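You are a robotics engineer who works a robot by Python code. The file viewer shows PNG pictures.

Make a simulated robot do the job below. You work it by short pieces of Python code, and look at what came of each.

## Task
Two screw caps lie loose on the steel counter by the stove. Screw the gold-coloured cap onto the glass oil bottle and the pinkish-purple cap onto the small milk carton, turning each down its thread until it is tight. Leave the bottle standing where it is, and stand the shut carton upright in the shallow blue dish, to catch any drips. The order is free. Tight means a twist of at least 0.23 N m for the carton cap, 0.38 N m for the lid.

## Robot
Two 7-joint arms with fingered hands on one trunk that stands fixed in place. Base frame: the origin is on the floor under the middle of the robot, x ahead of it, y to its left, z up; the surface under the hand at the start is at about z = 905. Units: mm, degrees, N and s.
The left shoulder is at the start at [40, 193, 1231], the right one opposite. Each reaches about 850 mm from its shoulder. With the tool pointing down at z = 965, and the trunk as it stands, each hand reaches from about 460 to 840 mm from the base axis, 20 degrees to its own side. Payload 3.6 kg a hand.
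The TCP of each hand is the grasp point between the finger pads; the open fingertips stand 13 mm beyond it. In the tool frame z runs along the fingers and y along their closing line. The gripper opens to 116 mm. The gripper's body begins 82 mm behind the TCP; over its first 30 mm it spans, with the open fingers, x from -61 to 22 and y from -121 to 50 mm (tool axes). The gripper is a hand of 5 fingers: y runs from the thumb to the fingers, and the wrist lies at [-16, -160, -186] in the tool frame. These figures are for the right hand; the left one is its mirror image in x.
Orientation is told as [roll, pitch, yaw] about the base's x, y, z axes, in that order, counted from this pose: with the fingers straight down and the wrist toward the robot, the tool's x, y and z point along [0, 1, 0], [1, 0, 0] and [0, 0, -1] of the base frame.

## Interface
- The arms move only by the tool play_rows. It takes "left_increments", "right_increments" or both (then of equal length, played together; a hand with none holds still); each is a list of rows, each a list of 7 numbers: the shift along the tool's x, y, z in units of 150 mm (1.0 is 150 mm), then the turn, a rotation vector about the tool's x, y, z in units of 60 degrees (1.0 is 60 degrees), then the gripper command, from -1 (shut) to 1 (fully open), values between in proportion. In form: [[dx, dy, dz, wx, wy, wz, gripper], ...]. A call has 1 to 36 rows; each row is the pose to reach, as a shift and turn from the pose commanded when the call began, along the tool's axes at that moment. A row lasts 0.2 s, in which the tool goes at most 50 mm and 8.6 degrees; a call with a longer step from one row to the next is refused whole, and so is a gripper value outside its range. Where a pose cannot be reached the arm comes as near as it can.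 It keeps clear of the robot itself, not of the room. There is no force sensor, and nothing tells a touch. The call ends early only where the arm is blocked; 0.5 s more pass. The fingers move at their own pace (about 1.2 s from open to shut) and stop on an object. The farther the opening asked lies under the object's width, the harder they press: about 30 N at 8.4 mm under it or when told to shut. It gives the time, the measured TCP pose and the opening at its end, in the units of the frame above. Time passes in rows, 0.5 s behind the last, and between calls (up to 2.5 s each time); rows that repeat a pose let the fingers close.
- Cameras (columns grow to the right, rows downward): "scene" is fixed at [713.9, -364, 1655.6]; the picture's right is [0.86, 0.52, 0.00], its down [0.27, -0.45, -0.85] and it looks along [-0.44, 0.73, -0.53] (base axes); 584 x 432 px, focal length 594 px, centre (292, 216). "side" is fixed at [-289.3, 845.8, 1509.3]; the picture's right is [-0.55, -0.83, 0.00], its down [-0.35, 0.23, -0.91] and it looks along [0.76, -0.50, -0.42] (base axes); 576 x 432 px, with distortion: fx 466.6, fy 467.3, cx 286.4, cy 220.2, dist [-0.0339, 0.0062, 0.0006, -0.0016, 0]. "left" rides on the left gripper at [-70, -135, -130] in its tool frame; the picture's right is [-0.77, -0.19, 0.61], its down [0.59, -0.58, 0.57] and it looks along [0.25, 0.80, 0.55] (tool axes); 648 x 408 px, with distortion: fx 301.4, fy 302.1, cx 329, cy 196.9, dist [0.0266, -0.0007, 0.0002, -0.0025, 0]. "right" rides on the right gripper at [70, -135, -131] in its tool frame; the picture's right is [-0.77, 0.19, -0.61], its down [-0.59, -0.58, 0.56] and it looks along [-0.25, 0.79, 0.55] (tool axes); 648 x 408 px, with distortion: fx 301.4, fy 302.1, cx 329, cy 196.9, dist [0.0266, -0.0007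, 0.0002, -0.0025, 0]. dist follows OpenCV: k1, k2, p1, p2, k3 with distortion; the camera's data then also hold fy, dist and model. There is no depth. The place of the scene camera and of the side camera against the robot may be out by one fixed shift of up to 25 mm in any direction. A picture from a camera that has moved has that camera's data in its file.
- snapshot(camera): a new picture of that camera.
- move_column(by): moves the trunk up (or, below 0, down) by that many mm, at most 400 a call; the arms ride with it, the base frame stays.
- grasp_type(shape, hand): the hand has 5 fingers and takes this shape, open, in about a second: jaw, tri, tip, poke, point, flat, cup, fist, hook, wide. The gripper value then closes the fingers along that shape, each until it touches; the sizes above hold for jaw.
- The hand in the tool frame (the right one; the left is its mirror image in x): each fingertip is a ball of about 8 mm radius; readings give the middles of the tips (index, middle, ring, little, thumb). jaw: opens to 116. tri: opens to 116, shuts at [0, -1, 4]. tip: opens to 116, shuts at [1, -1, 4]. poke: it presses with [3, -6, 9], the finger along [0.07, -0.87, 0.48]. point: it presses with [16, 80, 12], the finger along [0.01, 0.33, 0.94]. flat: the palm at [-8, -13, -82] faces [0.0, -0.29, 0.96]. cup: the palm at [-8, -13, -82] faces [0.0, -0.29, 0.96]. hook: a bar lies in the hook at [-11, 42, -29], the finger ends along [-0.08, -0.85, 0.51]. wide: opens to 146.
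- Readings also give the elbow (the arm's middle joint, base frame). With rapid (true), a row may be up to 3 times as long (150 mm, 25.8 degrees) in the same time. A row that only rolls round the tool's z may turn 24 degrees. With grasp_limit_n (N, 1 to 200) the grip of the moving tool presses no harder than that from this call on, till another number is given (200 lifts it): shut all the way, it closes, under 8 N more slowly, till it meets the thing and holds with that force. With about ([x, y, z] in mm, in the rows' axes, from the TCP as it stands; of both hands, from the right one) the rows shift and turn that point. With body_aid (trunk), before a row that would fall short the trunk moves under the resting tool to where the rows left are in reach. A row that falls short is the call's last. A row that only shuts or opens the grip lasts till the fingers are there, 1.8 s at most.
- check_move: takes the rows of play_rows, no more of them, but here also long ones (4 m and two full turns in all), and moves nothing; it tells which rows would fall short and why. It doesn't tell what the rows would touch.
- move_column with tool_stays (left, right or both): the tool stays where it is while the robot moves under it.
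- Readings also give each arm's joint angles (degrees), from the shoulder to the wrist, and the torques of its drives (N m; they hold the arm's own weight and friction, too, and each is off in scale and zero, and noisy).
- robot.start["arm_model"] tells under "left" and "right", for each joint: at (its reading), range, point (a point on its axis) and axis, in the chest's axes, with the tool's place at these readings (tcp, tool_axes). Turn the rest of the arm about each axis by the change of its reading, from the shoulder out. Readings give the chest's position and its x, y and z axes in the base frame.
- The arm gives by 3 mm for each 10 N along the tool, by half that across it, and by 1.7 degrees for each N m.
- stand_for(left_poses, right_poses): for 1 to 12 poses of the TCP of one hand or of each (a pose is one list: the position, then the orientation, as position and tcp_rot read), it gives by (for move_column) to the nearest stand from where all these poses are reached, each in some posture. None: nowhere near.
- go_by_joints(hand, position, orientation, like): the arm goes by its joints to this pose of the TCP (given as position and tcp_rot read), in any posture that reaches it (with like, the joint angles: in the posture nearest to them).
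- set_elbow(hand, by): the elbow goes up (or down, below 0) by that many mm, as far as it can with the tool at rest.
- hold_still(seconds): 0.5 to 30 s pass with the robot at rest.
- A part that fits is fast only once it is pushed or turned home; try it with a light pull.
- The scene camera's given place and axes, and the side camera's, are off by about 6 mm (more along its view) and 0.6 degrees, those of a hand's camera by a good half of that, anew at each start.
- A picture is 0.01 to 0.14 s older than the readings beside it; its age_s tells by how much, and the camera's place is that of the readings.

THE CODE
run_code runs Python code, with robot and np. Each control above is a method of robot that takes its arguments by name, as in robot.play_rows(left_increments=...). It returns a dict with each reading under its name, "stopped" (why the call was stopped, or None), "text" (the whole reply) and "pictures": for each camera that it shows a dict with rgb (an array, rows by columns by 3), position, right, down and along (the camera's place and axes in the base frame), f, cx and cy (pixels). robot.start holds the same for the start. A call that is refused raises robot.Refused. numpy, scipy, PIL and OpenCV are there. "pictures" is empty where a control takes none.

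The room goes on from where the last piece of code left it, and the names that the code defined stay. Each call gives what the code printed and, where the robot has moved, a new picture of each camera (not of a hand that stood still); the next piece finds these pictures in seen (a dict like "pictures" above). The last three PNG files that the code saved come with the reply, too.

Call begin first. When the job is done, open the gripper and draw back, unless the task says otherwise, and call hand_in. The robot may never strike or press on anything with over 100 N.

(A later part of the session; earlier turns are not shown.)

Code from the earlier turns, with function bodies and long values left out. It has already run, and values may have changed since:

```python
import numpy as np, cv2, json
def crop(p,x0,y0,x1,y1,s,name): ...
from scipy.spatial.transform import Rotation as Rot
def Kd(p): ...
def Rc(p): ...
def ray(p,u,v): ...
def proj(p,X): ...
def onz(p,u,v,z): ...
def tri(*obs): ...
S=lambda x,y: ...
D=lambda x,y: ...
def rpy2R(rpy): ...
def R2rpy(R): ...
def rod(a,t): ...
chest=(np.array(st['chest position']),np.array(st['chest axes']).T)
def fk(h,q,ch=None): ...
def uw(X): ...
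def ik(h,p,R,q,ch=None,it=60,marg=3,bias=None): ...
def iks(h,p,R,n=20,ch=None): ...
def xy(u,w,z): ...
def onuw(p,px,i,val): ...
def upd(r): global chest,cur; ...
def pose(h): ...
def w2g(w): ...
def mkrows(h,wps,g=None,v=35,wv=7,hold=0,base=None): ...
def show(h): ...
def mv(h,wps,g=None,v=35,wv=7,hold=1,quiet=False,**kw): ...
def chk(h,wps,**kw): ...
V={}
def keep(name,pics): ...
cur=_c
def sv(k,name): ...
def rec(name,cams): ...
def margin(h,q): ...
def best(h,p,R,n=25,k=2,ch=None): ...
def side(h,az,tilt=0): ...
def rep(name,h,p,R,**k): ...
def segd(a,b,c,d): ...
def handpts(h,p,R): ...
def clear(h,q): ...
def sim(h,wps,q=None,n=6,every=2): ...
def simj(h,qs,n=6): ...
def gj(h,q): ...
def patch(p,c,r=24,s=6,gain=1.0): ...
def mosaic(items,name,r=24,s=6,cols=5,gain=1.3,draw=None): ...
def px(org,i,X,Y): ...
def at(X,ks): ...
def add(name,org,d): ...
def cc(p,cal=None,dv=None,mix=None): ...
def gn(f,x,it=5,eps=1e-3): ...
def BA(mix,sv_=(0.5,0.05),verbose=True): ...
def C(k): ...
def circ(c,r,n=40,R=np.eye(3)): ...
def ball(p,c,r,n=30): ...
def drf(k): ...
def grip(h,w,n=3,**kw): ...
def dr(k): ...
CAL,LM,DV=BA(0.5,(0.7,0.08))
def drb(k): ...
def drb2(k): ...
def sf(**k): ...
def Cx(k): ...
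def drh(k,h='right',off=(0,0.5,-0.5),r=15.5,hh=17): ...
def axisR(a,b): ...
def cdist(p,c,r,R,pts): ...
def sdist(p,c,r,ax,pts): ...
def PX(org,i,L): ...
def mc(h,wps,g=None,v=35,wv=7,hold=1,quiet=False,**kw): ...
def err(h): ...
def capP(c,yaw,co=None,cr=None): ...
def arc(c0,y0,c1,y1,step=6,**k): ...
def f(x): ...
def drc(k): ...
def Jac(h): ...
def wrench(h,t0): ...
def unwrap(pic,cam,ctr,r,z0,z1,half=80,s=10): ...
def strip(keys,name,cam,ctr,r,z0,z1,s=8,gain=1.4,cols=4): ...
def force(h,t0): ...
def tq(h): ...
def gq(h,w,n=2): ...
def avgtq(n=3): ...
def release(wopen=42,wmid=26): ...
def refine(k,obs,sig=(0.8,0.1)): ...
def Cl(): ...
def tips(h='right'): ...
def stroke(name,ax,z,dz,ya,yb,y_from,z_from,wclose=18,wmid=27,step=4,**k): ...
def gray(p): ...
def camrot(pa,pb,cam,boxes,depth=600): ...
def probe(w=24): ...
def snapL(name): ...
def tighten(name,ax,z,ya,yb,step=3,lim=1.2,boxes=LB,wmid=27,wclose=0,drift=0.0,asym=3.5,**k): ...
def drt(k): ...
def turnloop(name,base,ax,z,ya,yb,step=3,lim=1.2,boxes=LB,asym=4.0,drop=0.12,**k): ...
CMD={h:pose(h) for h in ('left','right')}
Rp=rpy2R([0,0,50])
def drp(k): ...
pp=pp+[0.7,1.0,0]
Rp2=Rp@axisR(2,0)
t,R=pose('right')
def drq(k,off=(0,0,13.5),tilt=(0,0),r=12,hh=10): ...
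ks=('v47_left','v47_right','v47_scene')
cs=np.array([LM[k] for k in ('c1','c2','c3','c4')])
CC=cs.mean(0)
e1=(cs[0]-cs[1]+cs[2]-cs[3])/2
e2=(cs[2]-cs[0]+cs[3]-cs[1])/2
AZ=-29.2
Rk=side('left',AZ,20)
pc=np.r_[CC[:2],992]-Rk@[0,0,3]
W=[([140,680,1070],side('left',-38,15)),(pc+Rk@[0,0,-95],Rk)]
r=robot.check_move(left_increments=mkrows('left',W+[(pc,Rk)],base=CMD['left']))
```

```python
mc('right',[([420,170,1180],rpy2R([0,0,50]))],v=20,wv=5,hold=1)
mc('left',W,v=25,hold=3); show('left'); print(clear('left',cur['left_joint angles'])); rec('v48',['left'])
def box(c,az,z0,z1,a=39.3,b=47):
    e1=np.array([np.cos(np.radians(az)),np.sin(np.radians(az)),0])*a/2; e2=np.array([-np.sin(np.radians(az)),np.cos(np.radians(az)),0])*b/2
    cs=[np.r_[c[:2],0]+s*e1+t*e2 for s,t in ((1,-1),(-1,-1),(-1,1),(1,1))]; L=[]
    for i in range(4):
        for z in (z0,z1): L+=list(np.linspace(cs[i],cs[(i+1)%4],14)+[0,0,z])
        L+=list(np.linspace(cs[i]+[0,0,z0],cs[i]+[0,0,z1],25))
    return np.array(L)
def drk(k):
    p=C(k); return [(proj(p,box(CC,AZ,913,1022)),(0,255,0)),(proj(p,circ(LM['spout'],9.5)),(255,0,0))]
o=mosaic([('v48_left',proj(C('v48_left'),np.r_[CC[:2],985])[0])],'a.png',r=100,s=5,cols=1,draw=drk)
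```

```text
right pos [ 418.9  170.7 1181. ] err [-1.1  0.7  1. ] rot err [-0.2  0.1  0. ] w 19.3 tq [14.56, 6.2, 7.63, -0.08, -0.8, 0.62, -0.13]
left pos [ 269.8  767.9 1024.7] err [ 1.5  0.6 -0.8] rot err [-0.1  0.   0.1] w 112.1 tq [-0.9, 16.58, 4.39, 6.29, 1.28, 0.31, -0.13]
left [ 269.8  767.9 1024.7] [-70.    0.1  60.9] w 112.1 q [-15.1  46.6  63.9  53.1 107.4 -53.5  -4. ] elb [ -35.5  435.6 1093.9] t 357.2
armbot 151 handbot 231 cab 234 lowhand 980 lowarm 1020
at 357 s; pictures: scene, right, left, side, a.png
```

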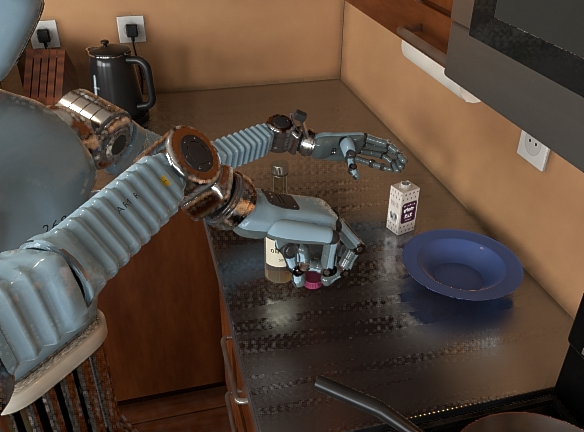

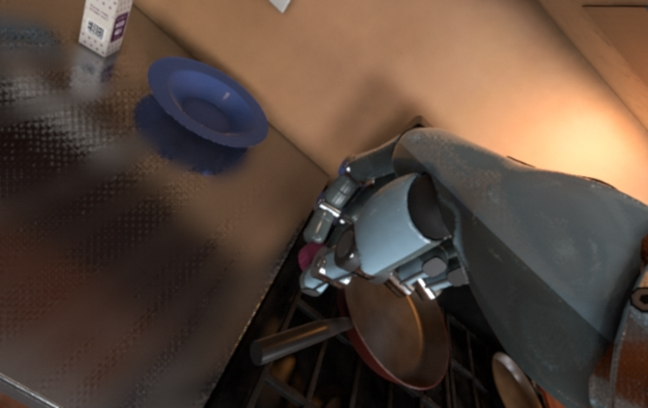

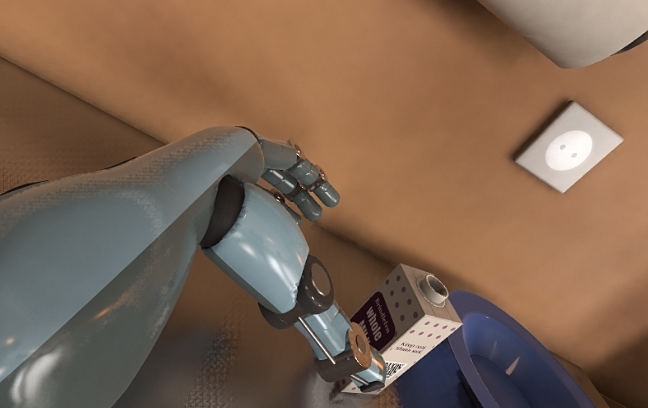

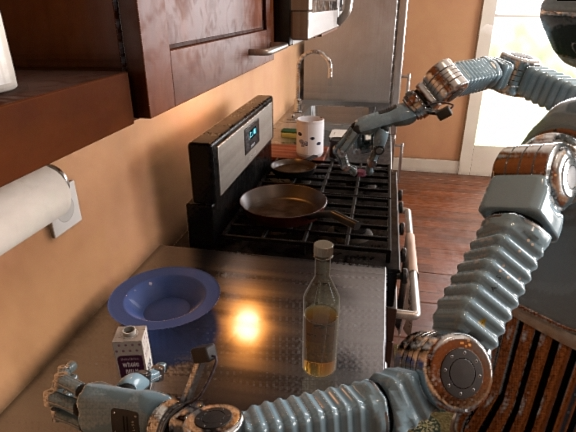

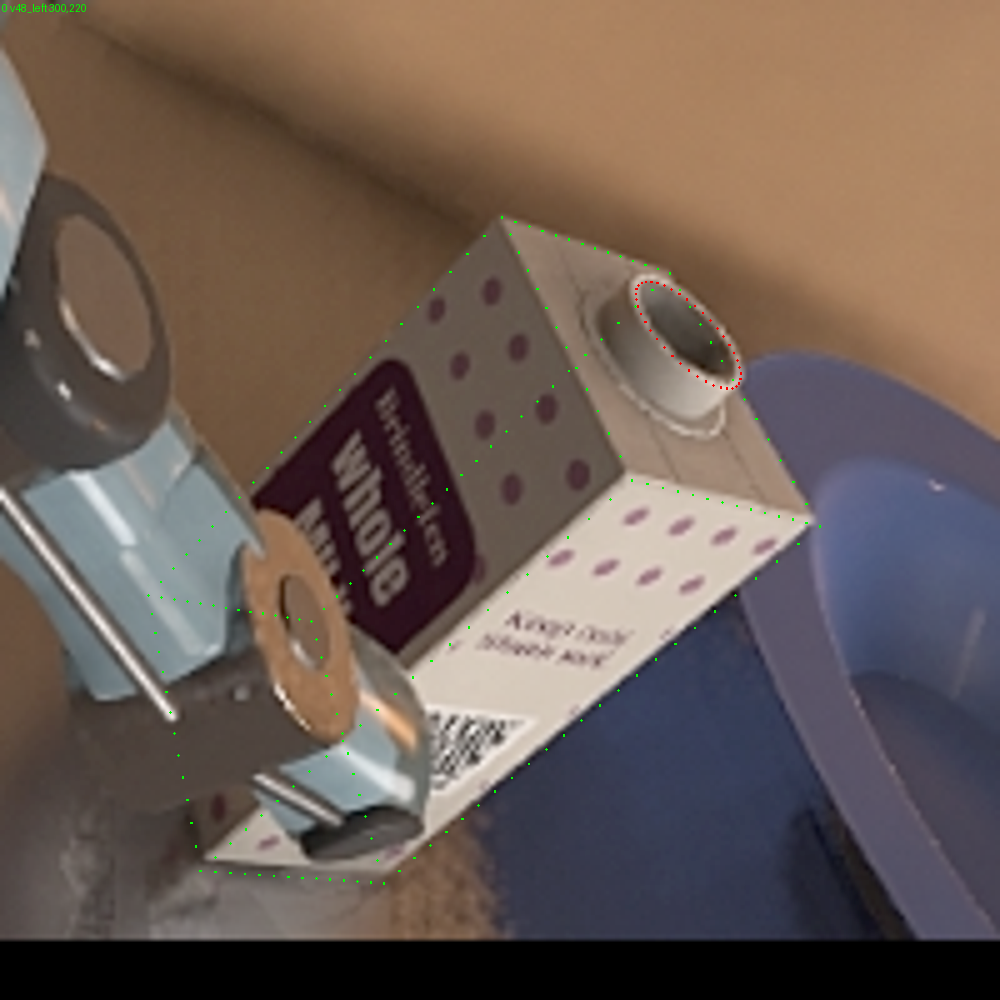

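```python
gq('left',90,2)
pcg=pc+Rk@[0,-1.5,0]-[1.0,0.5,-1.5]
mc('left',[(pcg,Rk)],v=15,hold=2); rec('v49',['left'])
grip('left',58,2); rec('v50',['left']); grip('left',50,2); grip('left',45,2); grip('left',41,2); rec('v51',['left','scene','side'])
o=mosaic([(k,proj(C(k),np.r_[CC[:2],985])[0]) for k in ('v50_left','v51_left')],'a.png',r=120,s=3,cols=2,draw=drk)
```

```text
left pos [343.9 721.5 993.8] err [-0.6 -0.4 -0.7] rot err [-0.1  0.   0.1] w 92.9 tq [0.66, 16.08, 4.62, 6.61, 0.96, 0.51, -0.13]
left asked 58 width 58.5 [[-9.6, 35.9, 4.6], [9.5, 37.4, 4.8], [27.5, 36.8, -0.6], [43.2, 40.7, -17.6], [0.1, -38.1, 4.6]]
left asked 50 width 51.3 [[-8.4, 32.2, 4.3], [10.1, 33.9, 4.4], [28.4, 35.3, 0.6], [43.3, 31.3, -16.2], [-0.8, -32.4, 4.8]]
left asked 45 width 49.3 [[-8.0, 32.4, 5.4], [9.9, 32.5, 5.0], [28.0, 34.3, 0.2], [42.8, 29.8, -17.4], [0.2, -29.6, 4.7]]
left asked 41 width 37.4 [[-8.0, 32.4, 5.4], [9.9, 32.5, 5.0], [28.0, 34.3, 0.2], [42.8, 29.8, -17.4], [0.3, -27.6, 5.3]]
at 366 s; pictures: scene, left, side, a.png
```

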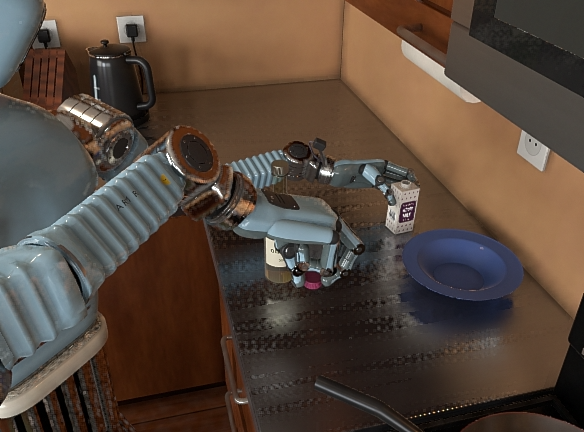

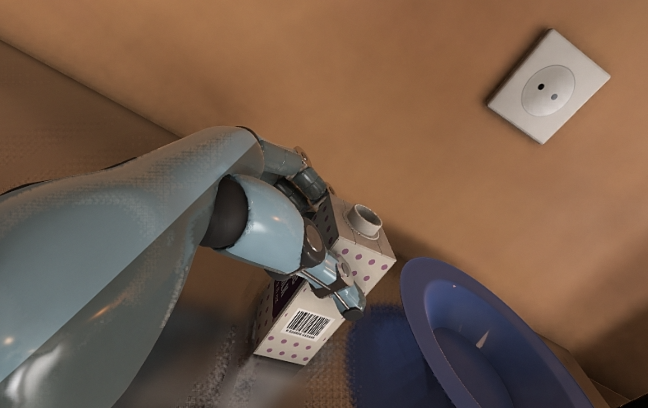

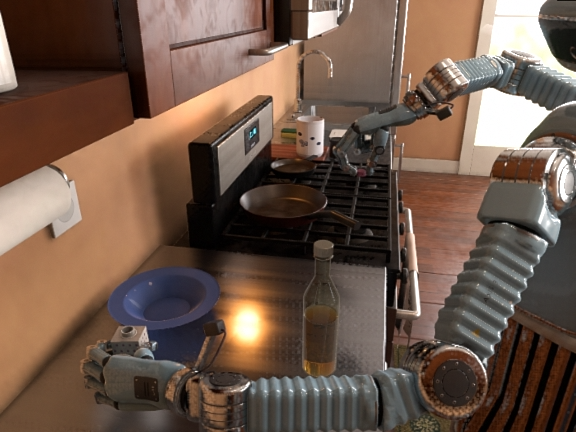

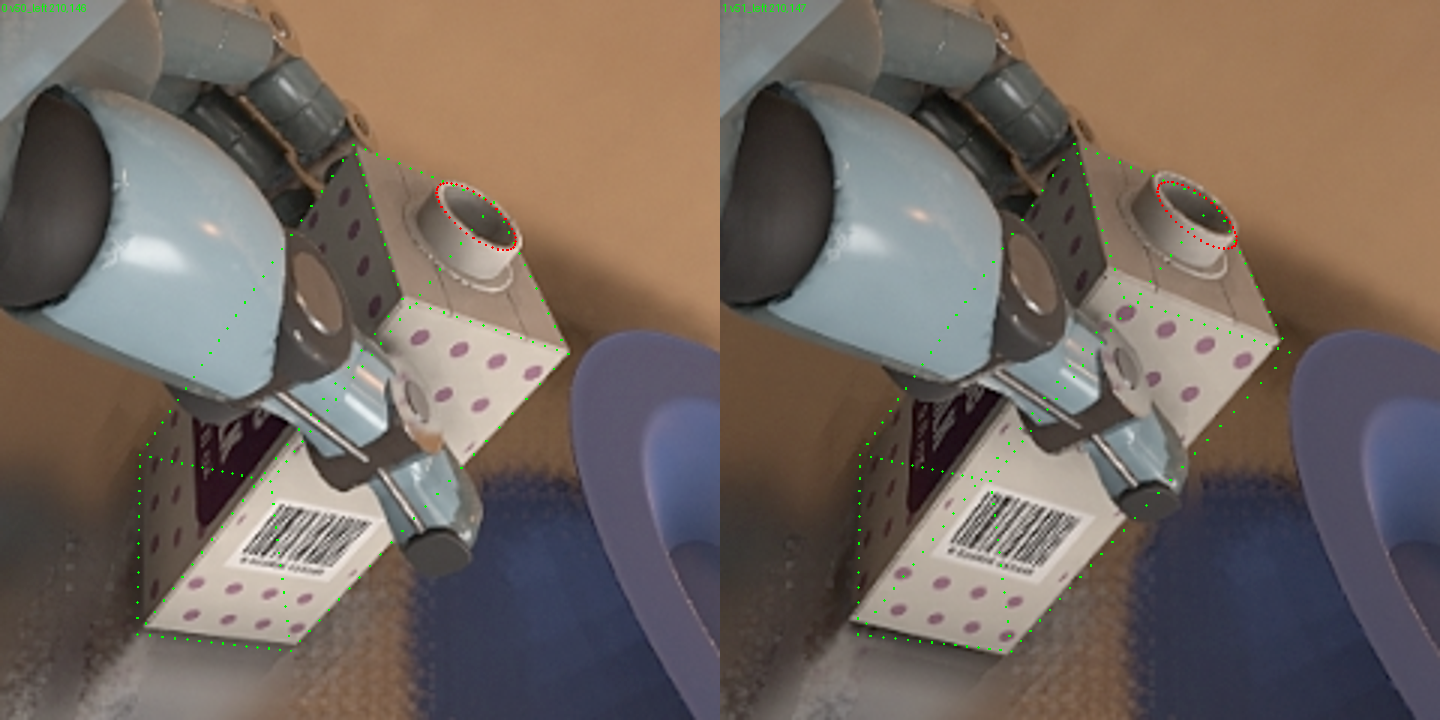

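```python
CP={'c1t':(19.65,-23.5,0),'c2t':(-19.65,-23.5,0),'c4t':(-19.65,23.5,0),'c3t':(19.65,23.5,0),'c1b':(19.65,-23.5,-107),'c2b':(-19.65,-23.5,-107),'c4b':(-19.65,23.5,-107),'c3b':(19.65,23.5,-107),'sp':(0,0,8.5)}
def fitcarton(obs,c0,az0):
    def f(x):
        R=Rot.from_rotvec(np.radians([x[3],x[4],0])).as_matrix()@Rot.from_euler('z',x[5],degrees=True).as_matrix()
        return np.concatenate([(proj(cam,x[:3]+R@np.array(CP[n]))[0]-np.array(q))/0.4 for cam,n,q in obs])
    s=gn(f,[*c0,0,0,az0],6); print('carton top',s.x[:3],'tilt',s.x[3:5],'az',s.x[5].round(1),'cost',round(s.cost,1),'sd',np.sqrt(np.diag(s.cov))); return s.x
def ob(org,i,d,cam=None): return [(cam or C(org[i][0]),n,px(org,i,*q)[1:]) for n,q in d.items()]
x0=fitcarton(ob(o,0,{'c2t':(404,297),'c1t':(570,351),'c4t':(358,146),'c2b':(145,627),'c1b':(296,644),'sp':(479,216)}),CC,AZ)
x1=fitcarton(ob(o,1,{'c2t':(1109,268),'c1t':(1281,340),'c4t':(1078,143),'c2b':(851,619),'c1b':(1008,654),'sp':(1196,207)}),CC,AZ)
```

```text
carton top [ 351.   723.1 1021. ] tilt [-0.2  0.3] az -29.5 cost 5.3 sd [0.6 0.3 0.4 0.1 0.2 0.3]
carton top [ 352.5  725.9 1020.5] tilt [-2.   1.9] az -35.5 cost 11.2 sd [0.6 0.3 0.4 0.1 0.3 0.3]
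at 366 s; pictures: none, as the robot has not moved
```

```python
grip('left',39,2)
p,R=CMD['left']; Rfix=Rot.from_rotvec(np.radians([2.0,-1.9,0])).as_matrix()
mc('left',[(p+[0,0,12],R),(p+[0,0,40],Rfix@R)],v=8,wv=1,hold=2); print(cur['left_fingertips']); rec('v52',['left'])
o=mosaic([('v51_left',(330,270)),('v52_left',(330,270))],'a.png',r=110,s=3,cols=2)
```

```text
left asked 39 width 46.5 [[-9.5, 33.9, 5.0], [10.2, 34.8, 5.0], [28.9, 36.3, 0.4], [42.8, 29.8, -17.4], [1.0, -27.2, 5.2]]
left pos [ 344.3  722.2 1033.5] err [-0.2  0.3 -1. ] rot err [-0.2 -0.2  0.2] w 38.5 tq [1.59, 16.16, 5.51, 7.01, 1.2, 0.81, -0.09]
[[-9.5, 33.9, 5.0], [9.7, 34.2, 4.5], [28.9, 36.3, 0.4], [42.8, 29.8, -17.4], [0.2, -24.7, 4.5]]
at 369 s; pictures: scene, left, side, a.png
```

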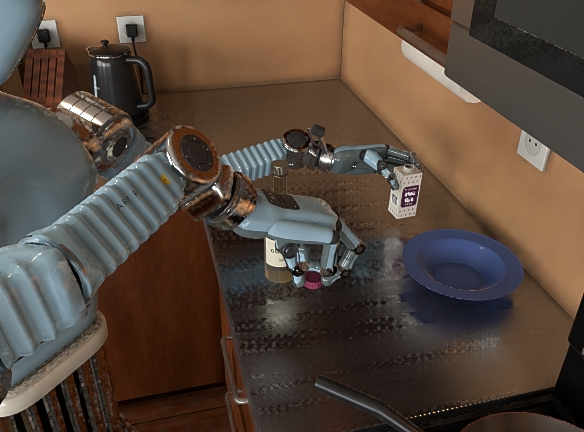

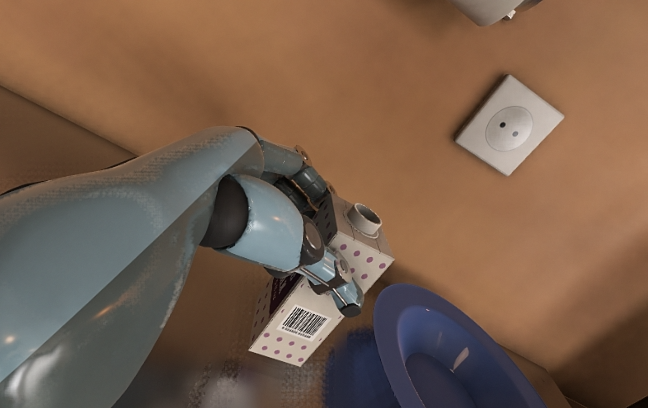

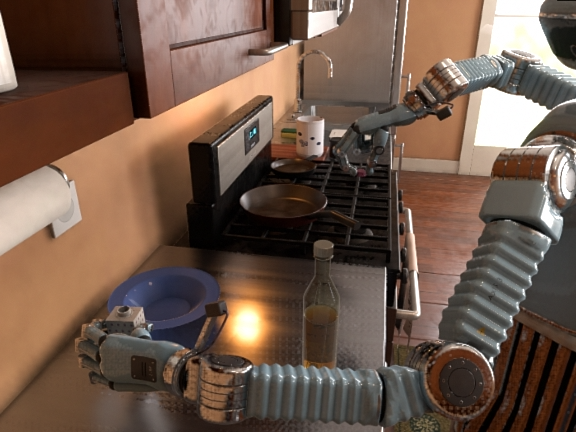

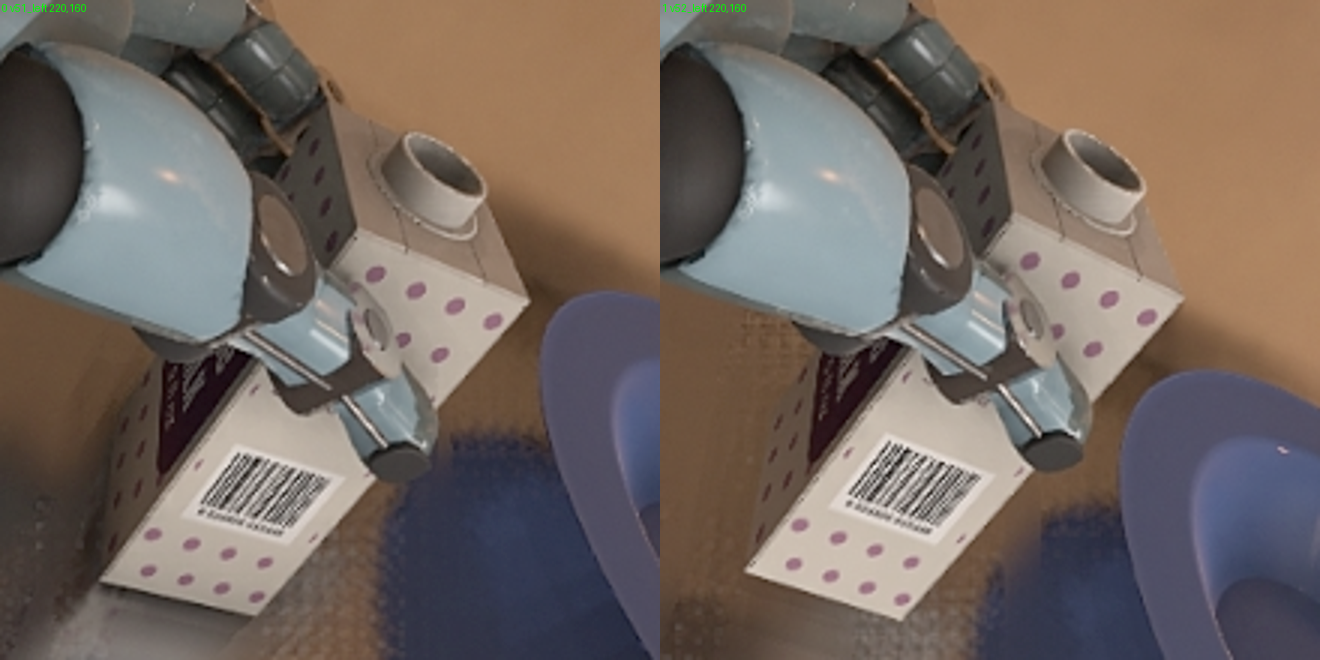

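```python
x2=fitcarton(ob(o,1,{'c2t':(1010,220),'c1t':(1185,299),'c4t':(996,100),'c2b':(745,572),'c1b':(903,620),'sp':(1104,160)}),CC+[0,0,40],AZ)
upd(robot.hold_still(seconds=2)); print(cur['left_fingertips'],cur['left_width']); rec('v53',['left'])
o=mosaic([('v52_left',(330,270)),('v53_left',(330,270))],'a.png',r=110,s=3,cols=2)
```

```text
carton top [ 350.3  724.5 1061.6] tilt [0.1 0.7] az -39.1 cost 15.0 sd [0.6 0.3 0.4 0.1 0.3 0.3]
[[-9.5, 33.9, 5.0], [9.7, 34.2, 4.5], [28.0, 35.4, -0.8], [42.8, 29.8, -17.4], [0.0, -26.0, 4.5]] 46.3
at 371 s; pictures: scene, left, side, a.png
```

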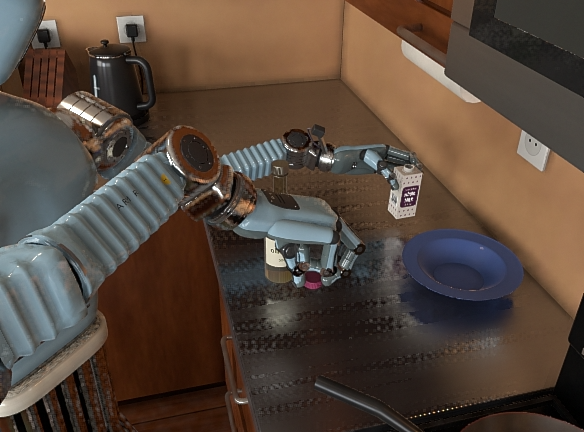

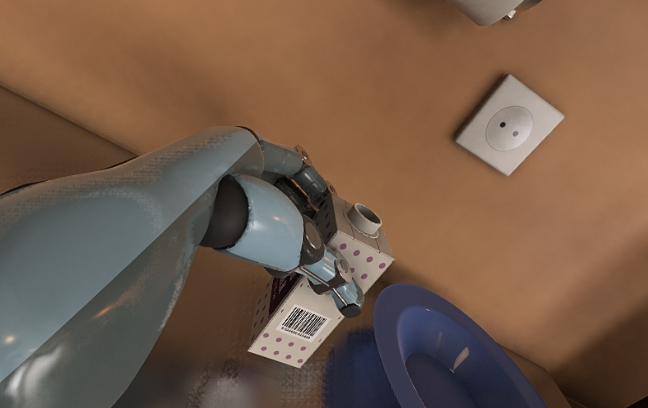

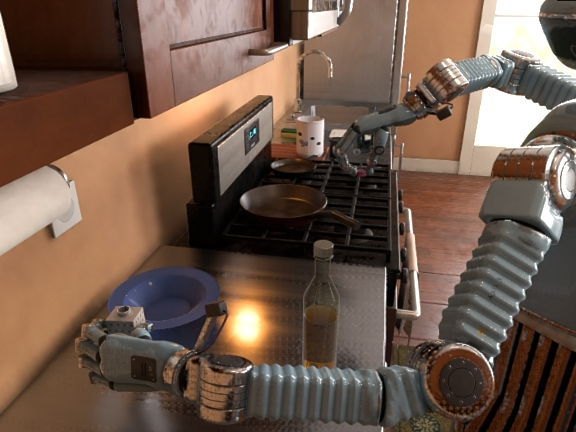

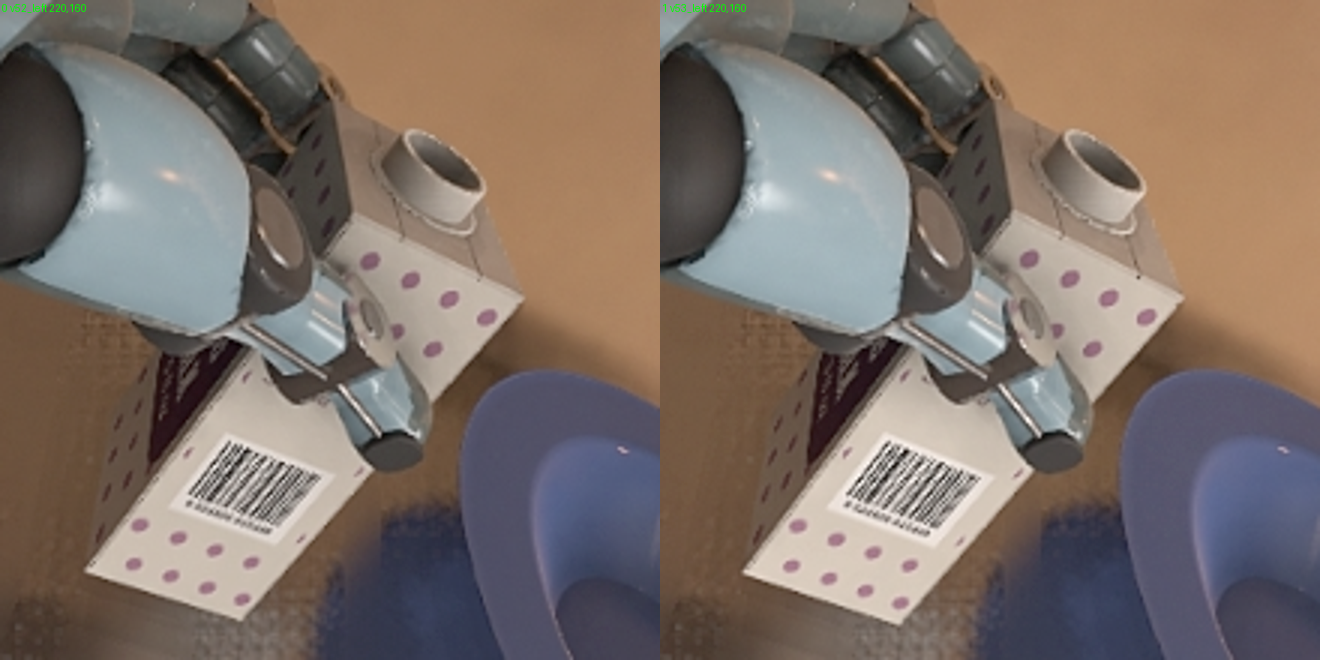

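```python
p,R=CMD['left']; mc('left',[([300,680,1040],R)],v=15,hold=1); print(clear('left',cur['left_joint angles']))
r=upd(robot.move_column(by=180)); show('left'); show('right'); print(r['chest position'],r['trunk travel left (down, up)']); print(clear('left',cur['left_joint angles']),tips(),cur['left_fingertips'])
CMD={h:pose(h) for h in ('left','right')}
```

```text
left pos [ 301.6  680.2 1039.3] err [ 1.6  0.2 -0.7] rot err [-0.2 -0.2  0.2] w 46.0 tq [-0.28, 14.26, 6.36, 6.33, 1.22, 0.91, -0.16]
armbot 137 handbot 139 cab 229 lowhand 995 lowarm 1000
left [ 299.5  680.4 1218.7] [-70.9  -2.6  61.1] w 37.7 q [-19.7  31.4  60.6  85.5  92.6 -44.1  14.9] elb [ -73.6  374.4 1217.9] t 375.6
right [ 419.5  170.4 1358.3] [ 0.1  0.2 50. ] w 14.1 q [ 82.5  30.5 -55.6 115.1  57.5 -74.1  50.3] elb [ 348.9 -242.2 1464.1] t 375.6
[2.1, 1.9, 1458.8] [-652.0, 111.0]
armbot 145 handbot 160 cab 67 lowhand 1175 lowarm 1164 tips [[10.5, 15.7, 5.2], [-9.1, 16.3, 4.9], [-0.5, -17.9, 3.9]] dx -0.7 dy -0.9 w 14.1 [[-9.5, 33.9, 5.0], [8.8, 35.1, 4.5], [28.0, 35.4, -0.8], [42.8, 29.8, -17.4], [0.0, -26.0, 4.5]]
at 376 s; pictures: scene, right, left, side
```

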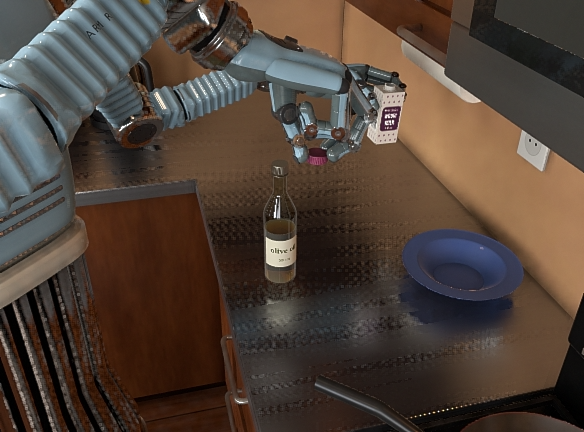

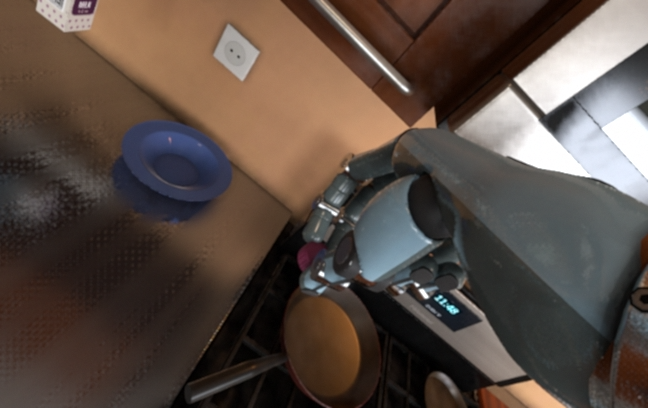

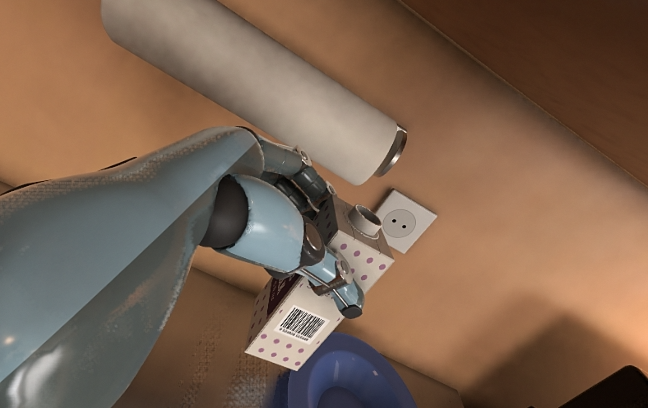

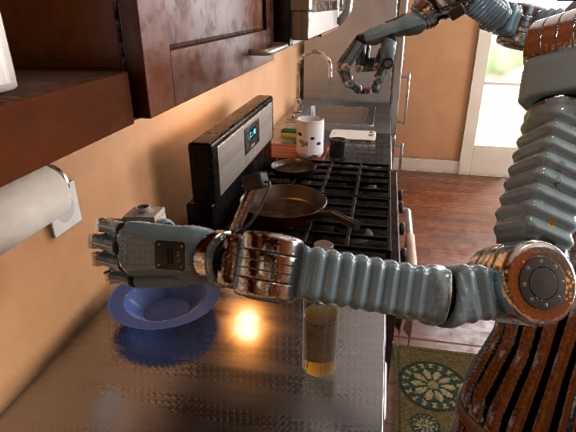

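```python
R=CMD['left'][1]; Rz=lambda a:Rot.from_euler('z',a,degrees=True).as_matrix()
WP=np.array([385.,275.])
W=[([400,560,1240],R),([440,430,1250],R),([420,320,1235],Rz(-5)@R),([*WP,1200],Rz(-10)@R)]
q=sim('left',W,every=2)
r=robot.check_move(left_increments=mkrows('left',W,base=CMD['left'],v=25)); print(r['text'][:300])
ch2=(np.array([13.3,0.5,1281.4]),Rot.from_euler('y',2.5,degrees=True).as_matrix()); _c=chest; chest=ch2
q2,e,pts=ik('left',np.r_[WP,1000],Rz(-10)@R,q); print(q2,e,pts[3],pts[5],clear('left',q2)); chest=_c
```

```text
[-20.  29.  55.  96.  83. -39.  26.] e 0 elb [ -75.  360. 1210.] armbot 113 handbot 115 cab 72 lowhand 1182 lowarm 1155
[-19.  26.  50. 104.  69. -36.  39.] e 0 elb [ -67.  347. 1199.] armbot 78 handbot 77 cab 77 lowhand 1189 lowarm 1144
[-15.  22.  47. 111.  55. -39.  49.] e 0 elb [ -45.  328. 1183.] armbot 46 handbot 56 cab 82 lowhand 1196 lowarm 1128
-
[-13.  16.  45. 118.  45. -42.  54.] e 0 elb [ -32.  297. 1168.] armbot 32 handbot 45 cab 85 lowhand 1199 lowarm 1113
[-10.   9.  42. 124.  36. -45.  57.] e 0 elb [ -18.  264. 1156.] armbot 33 handbot 59 cab 81 lowhand 1203 lowarm 1101
[ -8.   3.  38. 129.  27. -47.  58.] e 0 elb [  -2.  227. 1148.] armbot 48 handbot 81 cab 78 lowhand 1206 lowarm 1093
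-
[-11.  -2.  34. 133.  26. -47.  57.] e 0 elb [ -15.  200. 1148.] armbot 55 handbot 71 cab 85 lowhand 1201 lowarm 1093
[-14.  -6.  30. 137.  24. -45.  55.] e 0 elb [ -29.  173. 1150.] armbot 67 handbot 71 cab 90 lowhand 1196 lowarm 1095
[-17. -11.  24. 139.  22. -43.  53.] e 0 elb [ -44.  144. 1156.] armbot 83 handbot 82 cab 95 lowhand 1191 lowarm 1101
-
[-22. -11.  21. 139.  25. -40.  50.] e 0 elb [ -67.  139. 1162.] armbot 81 handbot 79 cab 107 lowhand 1179 lowarm 1107
[-27. -11.  18. 139.  27. -36.  48.] e 0 elb [ -90.  137. 1170.] armbot 81 handbot 79 cab 119 lowhand 1168 lowarm 1115
[-31. -10.  15. 139.  30. -32.  46.] e 0 elb [-112.  137. 1179.] armbot 82 handbot 83 cab 130 lowhand 1156 lowarm 1124
-
every row is in reach
left fingertips at the last pose, as now bent (base frame): [[410.0, 295.0, 1208.0], [406.0, 300.0, 1191.0], [399.0, 308.0, 1175.0], [379.0, 318.0, 1165.0], [370.0, 251.0, 1197.0]]
[-32.9  -8.   12.9 135.3  33.5 -25.4  44.1] 0.013887506844999965 [-121.   145.6 1009.4] [ 142.1  262.7 1038.3] armbot 68 handbot 81 cab 283 lowhand 956 lowarm 954
at 376 s; pictures: scene, side
```

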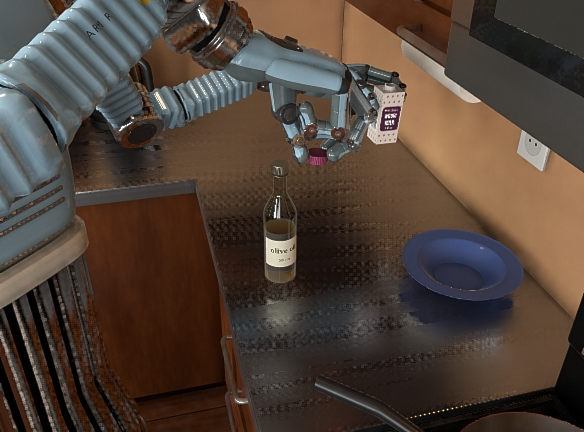

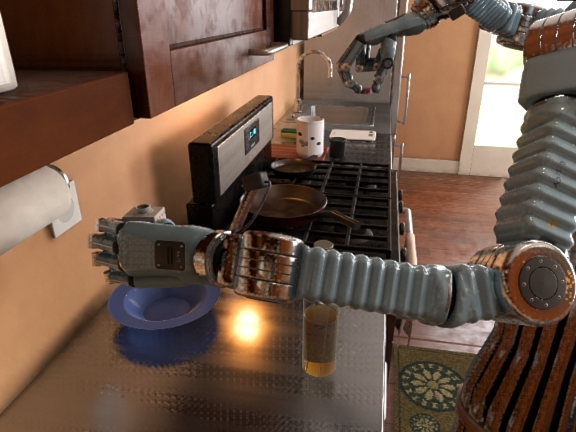

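```python
upd(robot.set_elbow(hand='left',by=50)); show('left')
W1=[([400,560,1250],R),([440,440,1262],R)]
sim('left',W1+W[2:],every=3)
mc('left',W1,v=20,hold=1); show('left'); print(clear('left',cur['left_joint angles']))
```

```text
left [ 299.1  680.5 1219.2] [-70.8  -2.6  61. ] w 45.3 q [-32.   40.7  46.4  84.9 115.  -27.8   7.8] elb [-122.   403.5 1270.2] t 376.8
[-42.  53.  30.  99. 106.  -1.  32.] e 0 elb [-139.  437. 1333.] armbot 102 handbot 96 cab 75 lowhand 1191 lowarm 1218
[-49.  78.  14. 110. 130.  29.  27.] e 0 elb [ -86.  490. 1436.] armbot 60 handbot 61 cab 78 lowhand 1206 lowarm 1233
-
[-45.  84.   6. 120. 141.  42.  18.] e 0 elb [ -55.  499. 1450.] armbot 43 handbot 56 cab 72 lowhand 1212 lowarm 1239
[-31.  86.  -6. 128. 150.  54.   9.] e 0 elb [ -23.  504. 1438.] armbot 56 handbot 90 cab 66 lowhand 1218 lowarm 1245
-
[-23.  80. -15. 135. 147.  60.   1.] e 0 elb [ -20.  499. 1399.] armbot 62 handbot 73 cab 82 lowhand 1205 lowarm 1232
[-17.  72. -25. 139. 143.  65.  -8.] e 0 elb [ -16.  486. 1351.] armbot 83 handbot 82 cab 95 lowhand 1191 lowarm 1218
-
[-19.  69. -28. 139. 136.  63.  -8.] e 0 elb [ -28.  479. 1337.] armbot 81 handbot 79 cab 113 lowhand 1174 lowarm 1201
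[-21.  66. -32. 139. 130.  62.  -8.] e 0 elb [ -41.  470. 1324.] armbot 82 handbot 83 cab 130 lowhand 1156 lowarm 1184
-
left pos [ 437.6  437.4 1261.1] err [-2.4 -2.6 -0.9] rot err [ 0.   0.1 -0.4] w 37.2 tq [3.88, 9.9, 7.86, 1.57, -1.81, 0.74, -0.06]
left [ 437.6  437.4 1261.1] [-70.8  -2.6  60.7] w 37.2 q [-32.   85.1  -4.  128.5 149.7  52.8   7.4] elb [ -28.6  501.  1432.2] t 380.5
armbot 56 handbot 89 cab 66 lowhand 1218 lowarm 1246
at 380 s; pictures: scene, left, side
```

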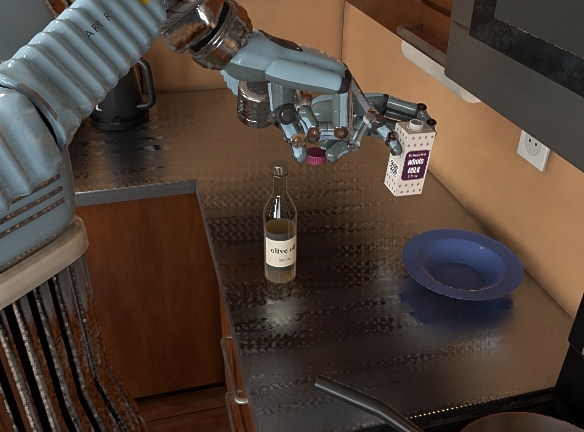

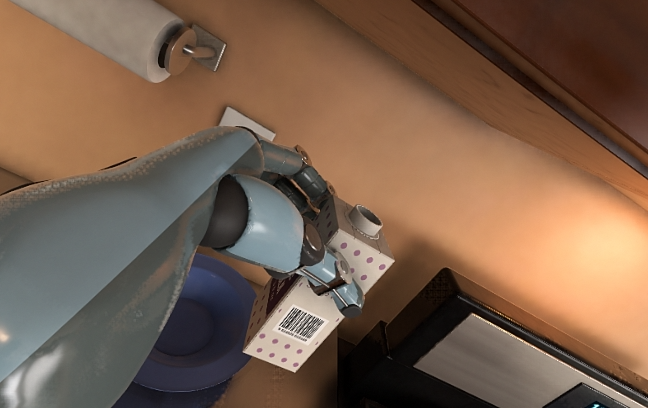

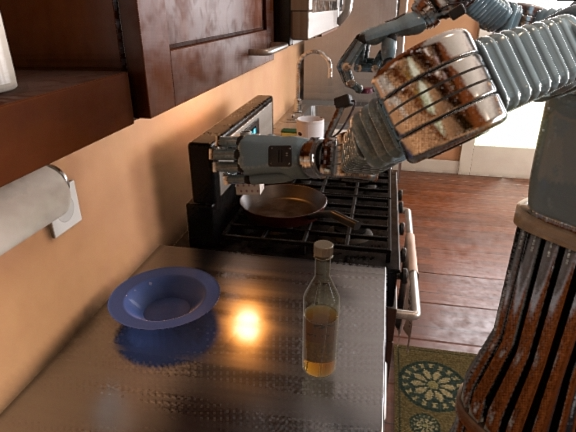

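```python
CMD['left']=(CMD['left'][0]+[-1.2,-1.3,-0.4],CMD['left'][1]); R=CMD['left'][1]
WP=np.array([378.,265.])
W2=[([420,325,1235],Rz(-7)@R),([*WP,1185],Rz(-14)@R)]
q=sim('left',W2,every=3)
r=robot.check_move(left_increments=mkrows('left',W2,base=CMD['left'],v=20)); print(r['text'][:200])
mc('left',W2,v=20,hold=1); show('left'); print(clear('left',cur['left_joint angles']))
_c=chest; chest=ch2
q2,e,pts=ik('left',np.r_[WP,992],Rz(-14)@R,cur['left_joint angles']); print(q2,e,pts[3],pts[5],clear('left',q2)); chest=_c
```

```text
[-26.  80. -13. 134. 147.  57.   1.] e 0 elb [ -27.  498. 1402.] armbot 59 handbot 71 cab 82 lowhand 1205 lowarm 1232
[-20.  73. -22. 138. 143.  60.  -6.] e 0 elb [ -23.  489. 1361.] armbot 76 handbot 77 cab 95 lowhand 1191 lowarm 1218
-
[-22.  69. -27. 138. 134.  58.  -6.] e 0 elb [ -38.  479. 1340.] armbot 72 handbot 72 cab 120 lowhand 1166 lowarm 1193
[-23.  65. -31. 137. 126.  55.  -5.] e 0 elb [ -53.  467. 1321.] armbot 76 handbot 81 cab 145 lowhand 1141 lowarm 1168
-
every row is in reach
left fingertips at the last pose, as now bent (base frame): [[405.0, 284.0, 1193.0], [401.0, 289.0, 1176.0], [395.0, 297.0, 1160.0], [377.0, 309.0, 1151.0], [363.0, 243.0, 1182.0
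left pos [ 376.6  266.  1185.3] err [-1.4  1.   0.3] rot err [ 0.1  0.4 -0.4] w 46.9 tq [2.0, 7.32, 4.94, 6.09, -1.88, 0.36, -0.11]
left [ 376.6  266.  1185.3] [-70.6  -2.4  46.7] w 46.9 q [-24.5  65.5 -30.4 136.9 125.7  54.3  -5. ] elb [ -53.   466.3 1322.7] t 383.4
armbot 74 handbot 78 cab 145 lowhand 1141 lowarm 1170
[-24.7  62.6 -31.  134.6 120.3  53.7  -2.6] 0.0062344060503721835 [ -54.9  459.1 1139.5] [ 134.9  269.7 1030.3] armbot 67 handbot 81 cab 289 lowhand 948 lowarm 975
at 383 s; pictures: scene, left, side
```

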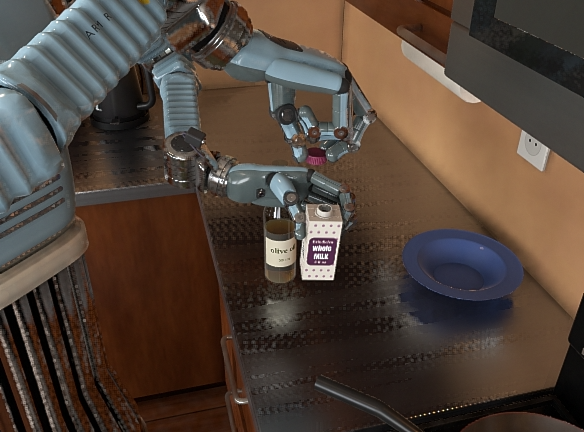

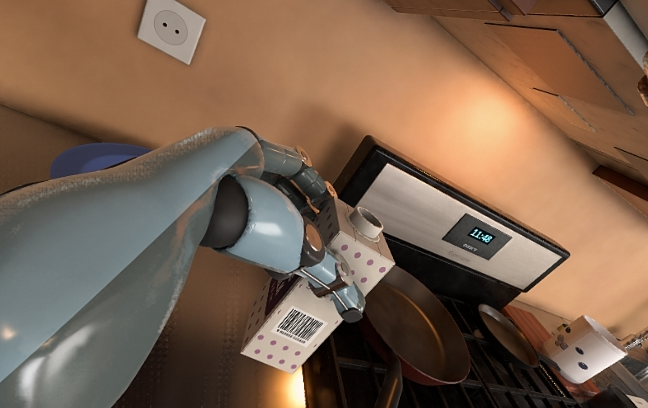

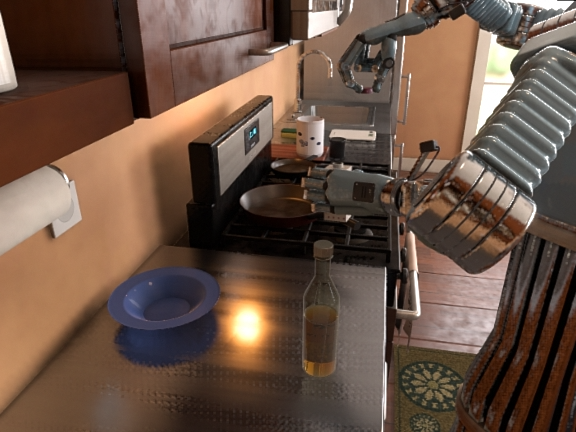

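```python
r=upd(robot.move_column(by=-165)); show('left'); show('right'); print(r['chest position']); print(clear('left',cur['left_joint angles']),tips(),cur['left_fingertips'])
CMD={h:pose(h) for h in ('left','right')}; rec('v54',['left','scene','right'])
o=mosaic([('v54_left',(325,280))],'a.png',r=105,s=5,cols=1)
```

```text
left [ 378.1  264.6 1021.3] [-70.6  -2.6  46.6] w 37.4 q [-27.9  61.8 -25.5 137.8 124.6  51.   -7.4] elb [ -70.6  457.7 1151.5] t 385.9
right [ 420.4  169.1 1194.2] [ 0.1  0.1 50. ] w 14.0 q [ 77.3  24.9 -47.1 116.6  53.2 -83.7  46. ] elb [ 358.6 -222.5 1253.6] t 385.9
[10.9, 1.3, 1292.7]
armbot 65 handbot 79 cab 289 lowhand 978 lowarm 1006 tips [[9.5, 14.8, 5.4], [-8.8, 16.0, 4.9], [-0.5, -18.8, 4.0]] dx -1.3 dy -1.7 w 14.0 [[-8.8, 33.0, 4.7], [9.9, 33.3, 6.2], [28.3, 33.9, -0.1], [42.8, 29.8, -17.4], [0.5, -25.8, 5.1]]
at 386 s; pictures: scene, right, left, side, a.png
```

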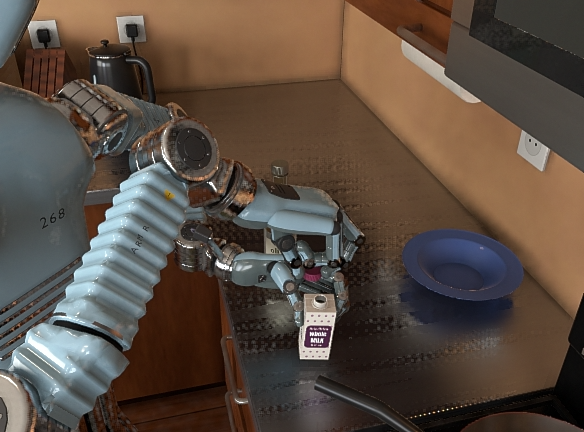

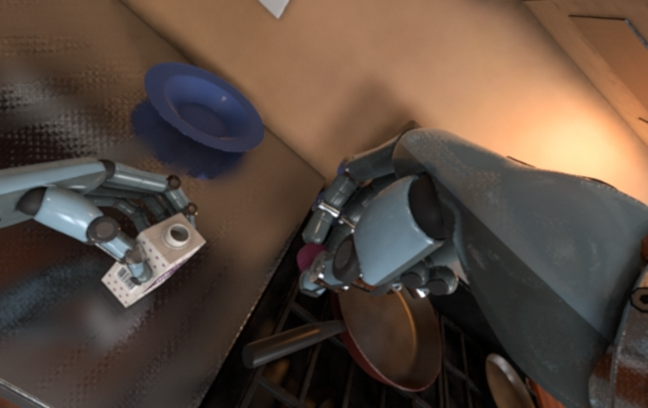

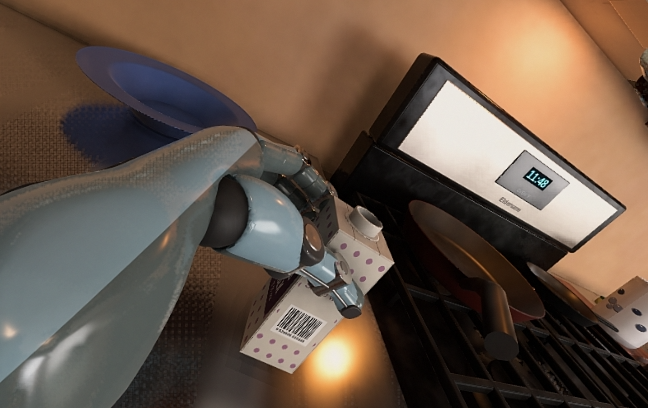

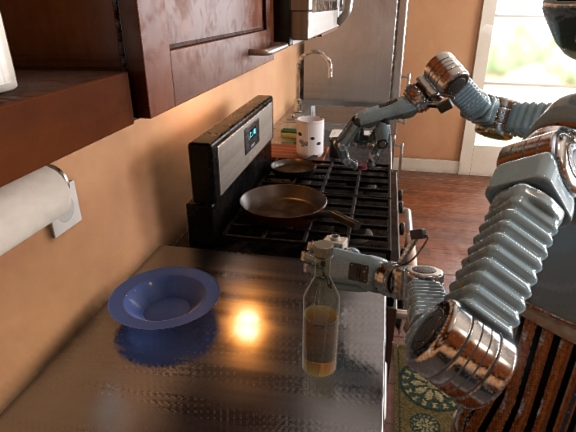

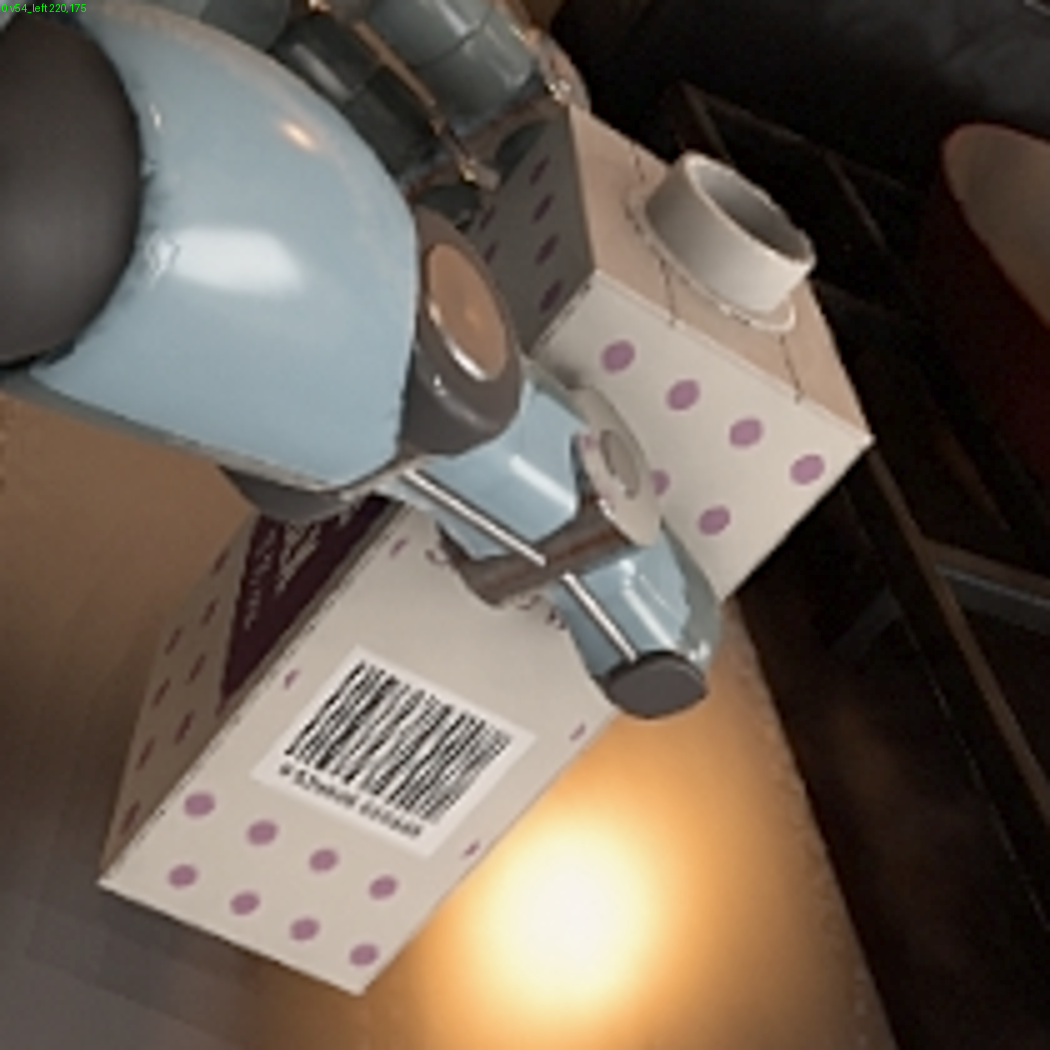

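```python
x3=fitcarton(ob(o,0,{'c2t':(595,268),'c1t':(874,438),'c4t':(570,104),'c2b':(98,882),'c1b':(358,995),'sp':(747,209)}),[380,265,1050],-55)
p,R=CMD['left']; Rf=Rot.from_rotvec(np.radians([-x3[3],-x3[4],0])).as_matrix()
top=x3[:3]; p1=top+Rf@(p-top); dz=top[2]-1021.3; print('to go down',dz)
mc('left',[(p1-[0,0,dz-6],Rf@R)],v=6,wv=1,hold=1); T0=tq('left')
for k in (4,2.5,1,0,-1,-2):
    mc('left',[(p1-[0,0,dz-k],Rf@R)],v=6,hold=0,quiet=True); F=force('left',T0); print(k,pose('left')[0],F)
    if F[2]>2.5: break
rec('v55',['left'])
o=mosaic([('v55_left',(325,280))],'a.png',r=105,s=5,cols=1)
```

```text
carton top [ 387.4  265.3 1046.3] tilt [1.5 6.1] az -57.2 cost 4.5 sd [0.6 0.2 0.4 0.1 0.3 0.3]
to go down 25.022518431170965
left pos [ 379.7  264.9 1001. ] err [-1.1  1.  -0.5] rot err [ 0.1 -0.2  0.3] w 45.9 tq [1.61, 6.13, 4.74, 6.33, -1.68, 0.59, -0.06]
4 [380.3 264.4 998.7] [ 2.1 -0.3 -0.2]
2.5 [380.8 265.4 996.8] [ 0.4  0.  -0.2]
1 [380.4 265.4 995.8] [ 0.2 -0.  -0.1]
0 [381.3 264.5 994.9] [ 2.3 -0.2  1. ]
-1 [381.5 264.6 994.7] [ 0.  -0.4  3.9]
at 390 s; pictures: scene, left, side, a.png
```

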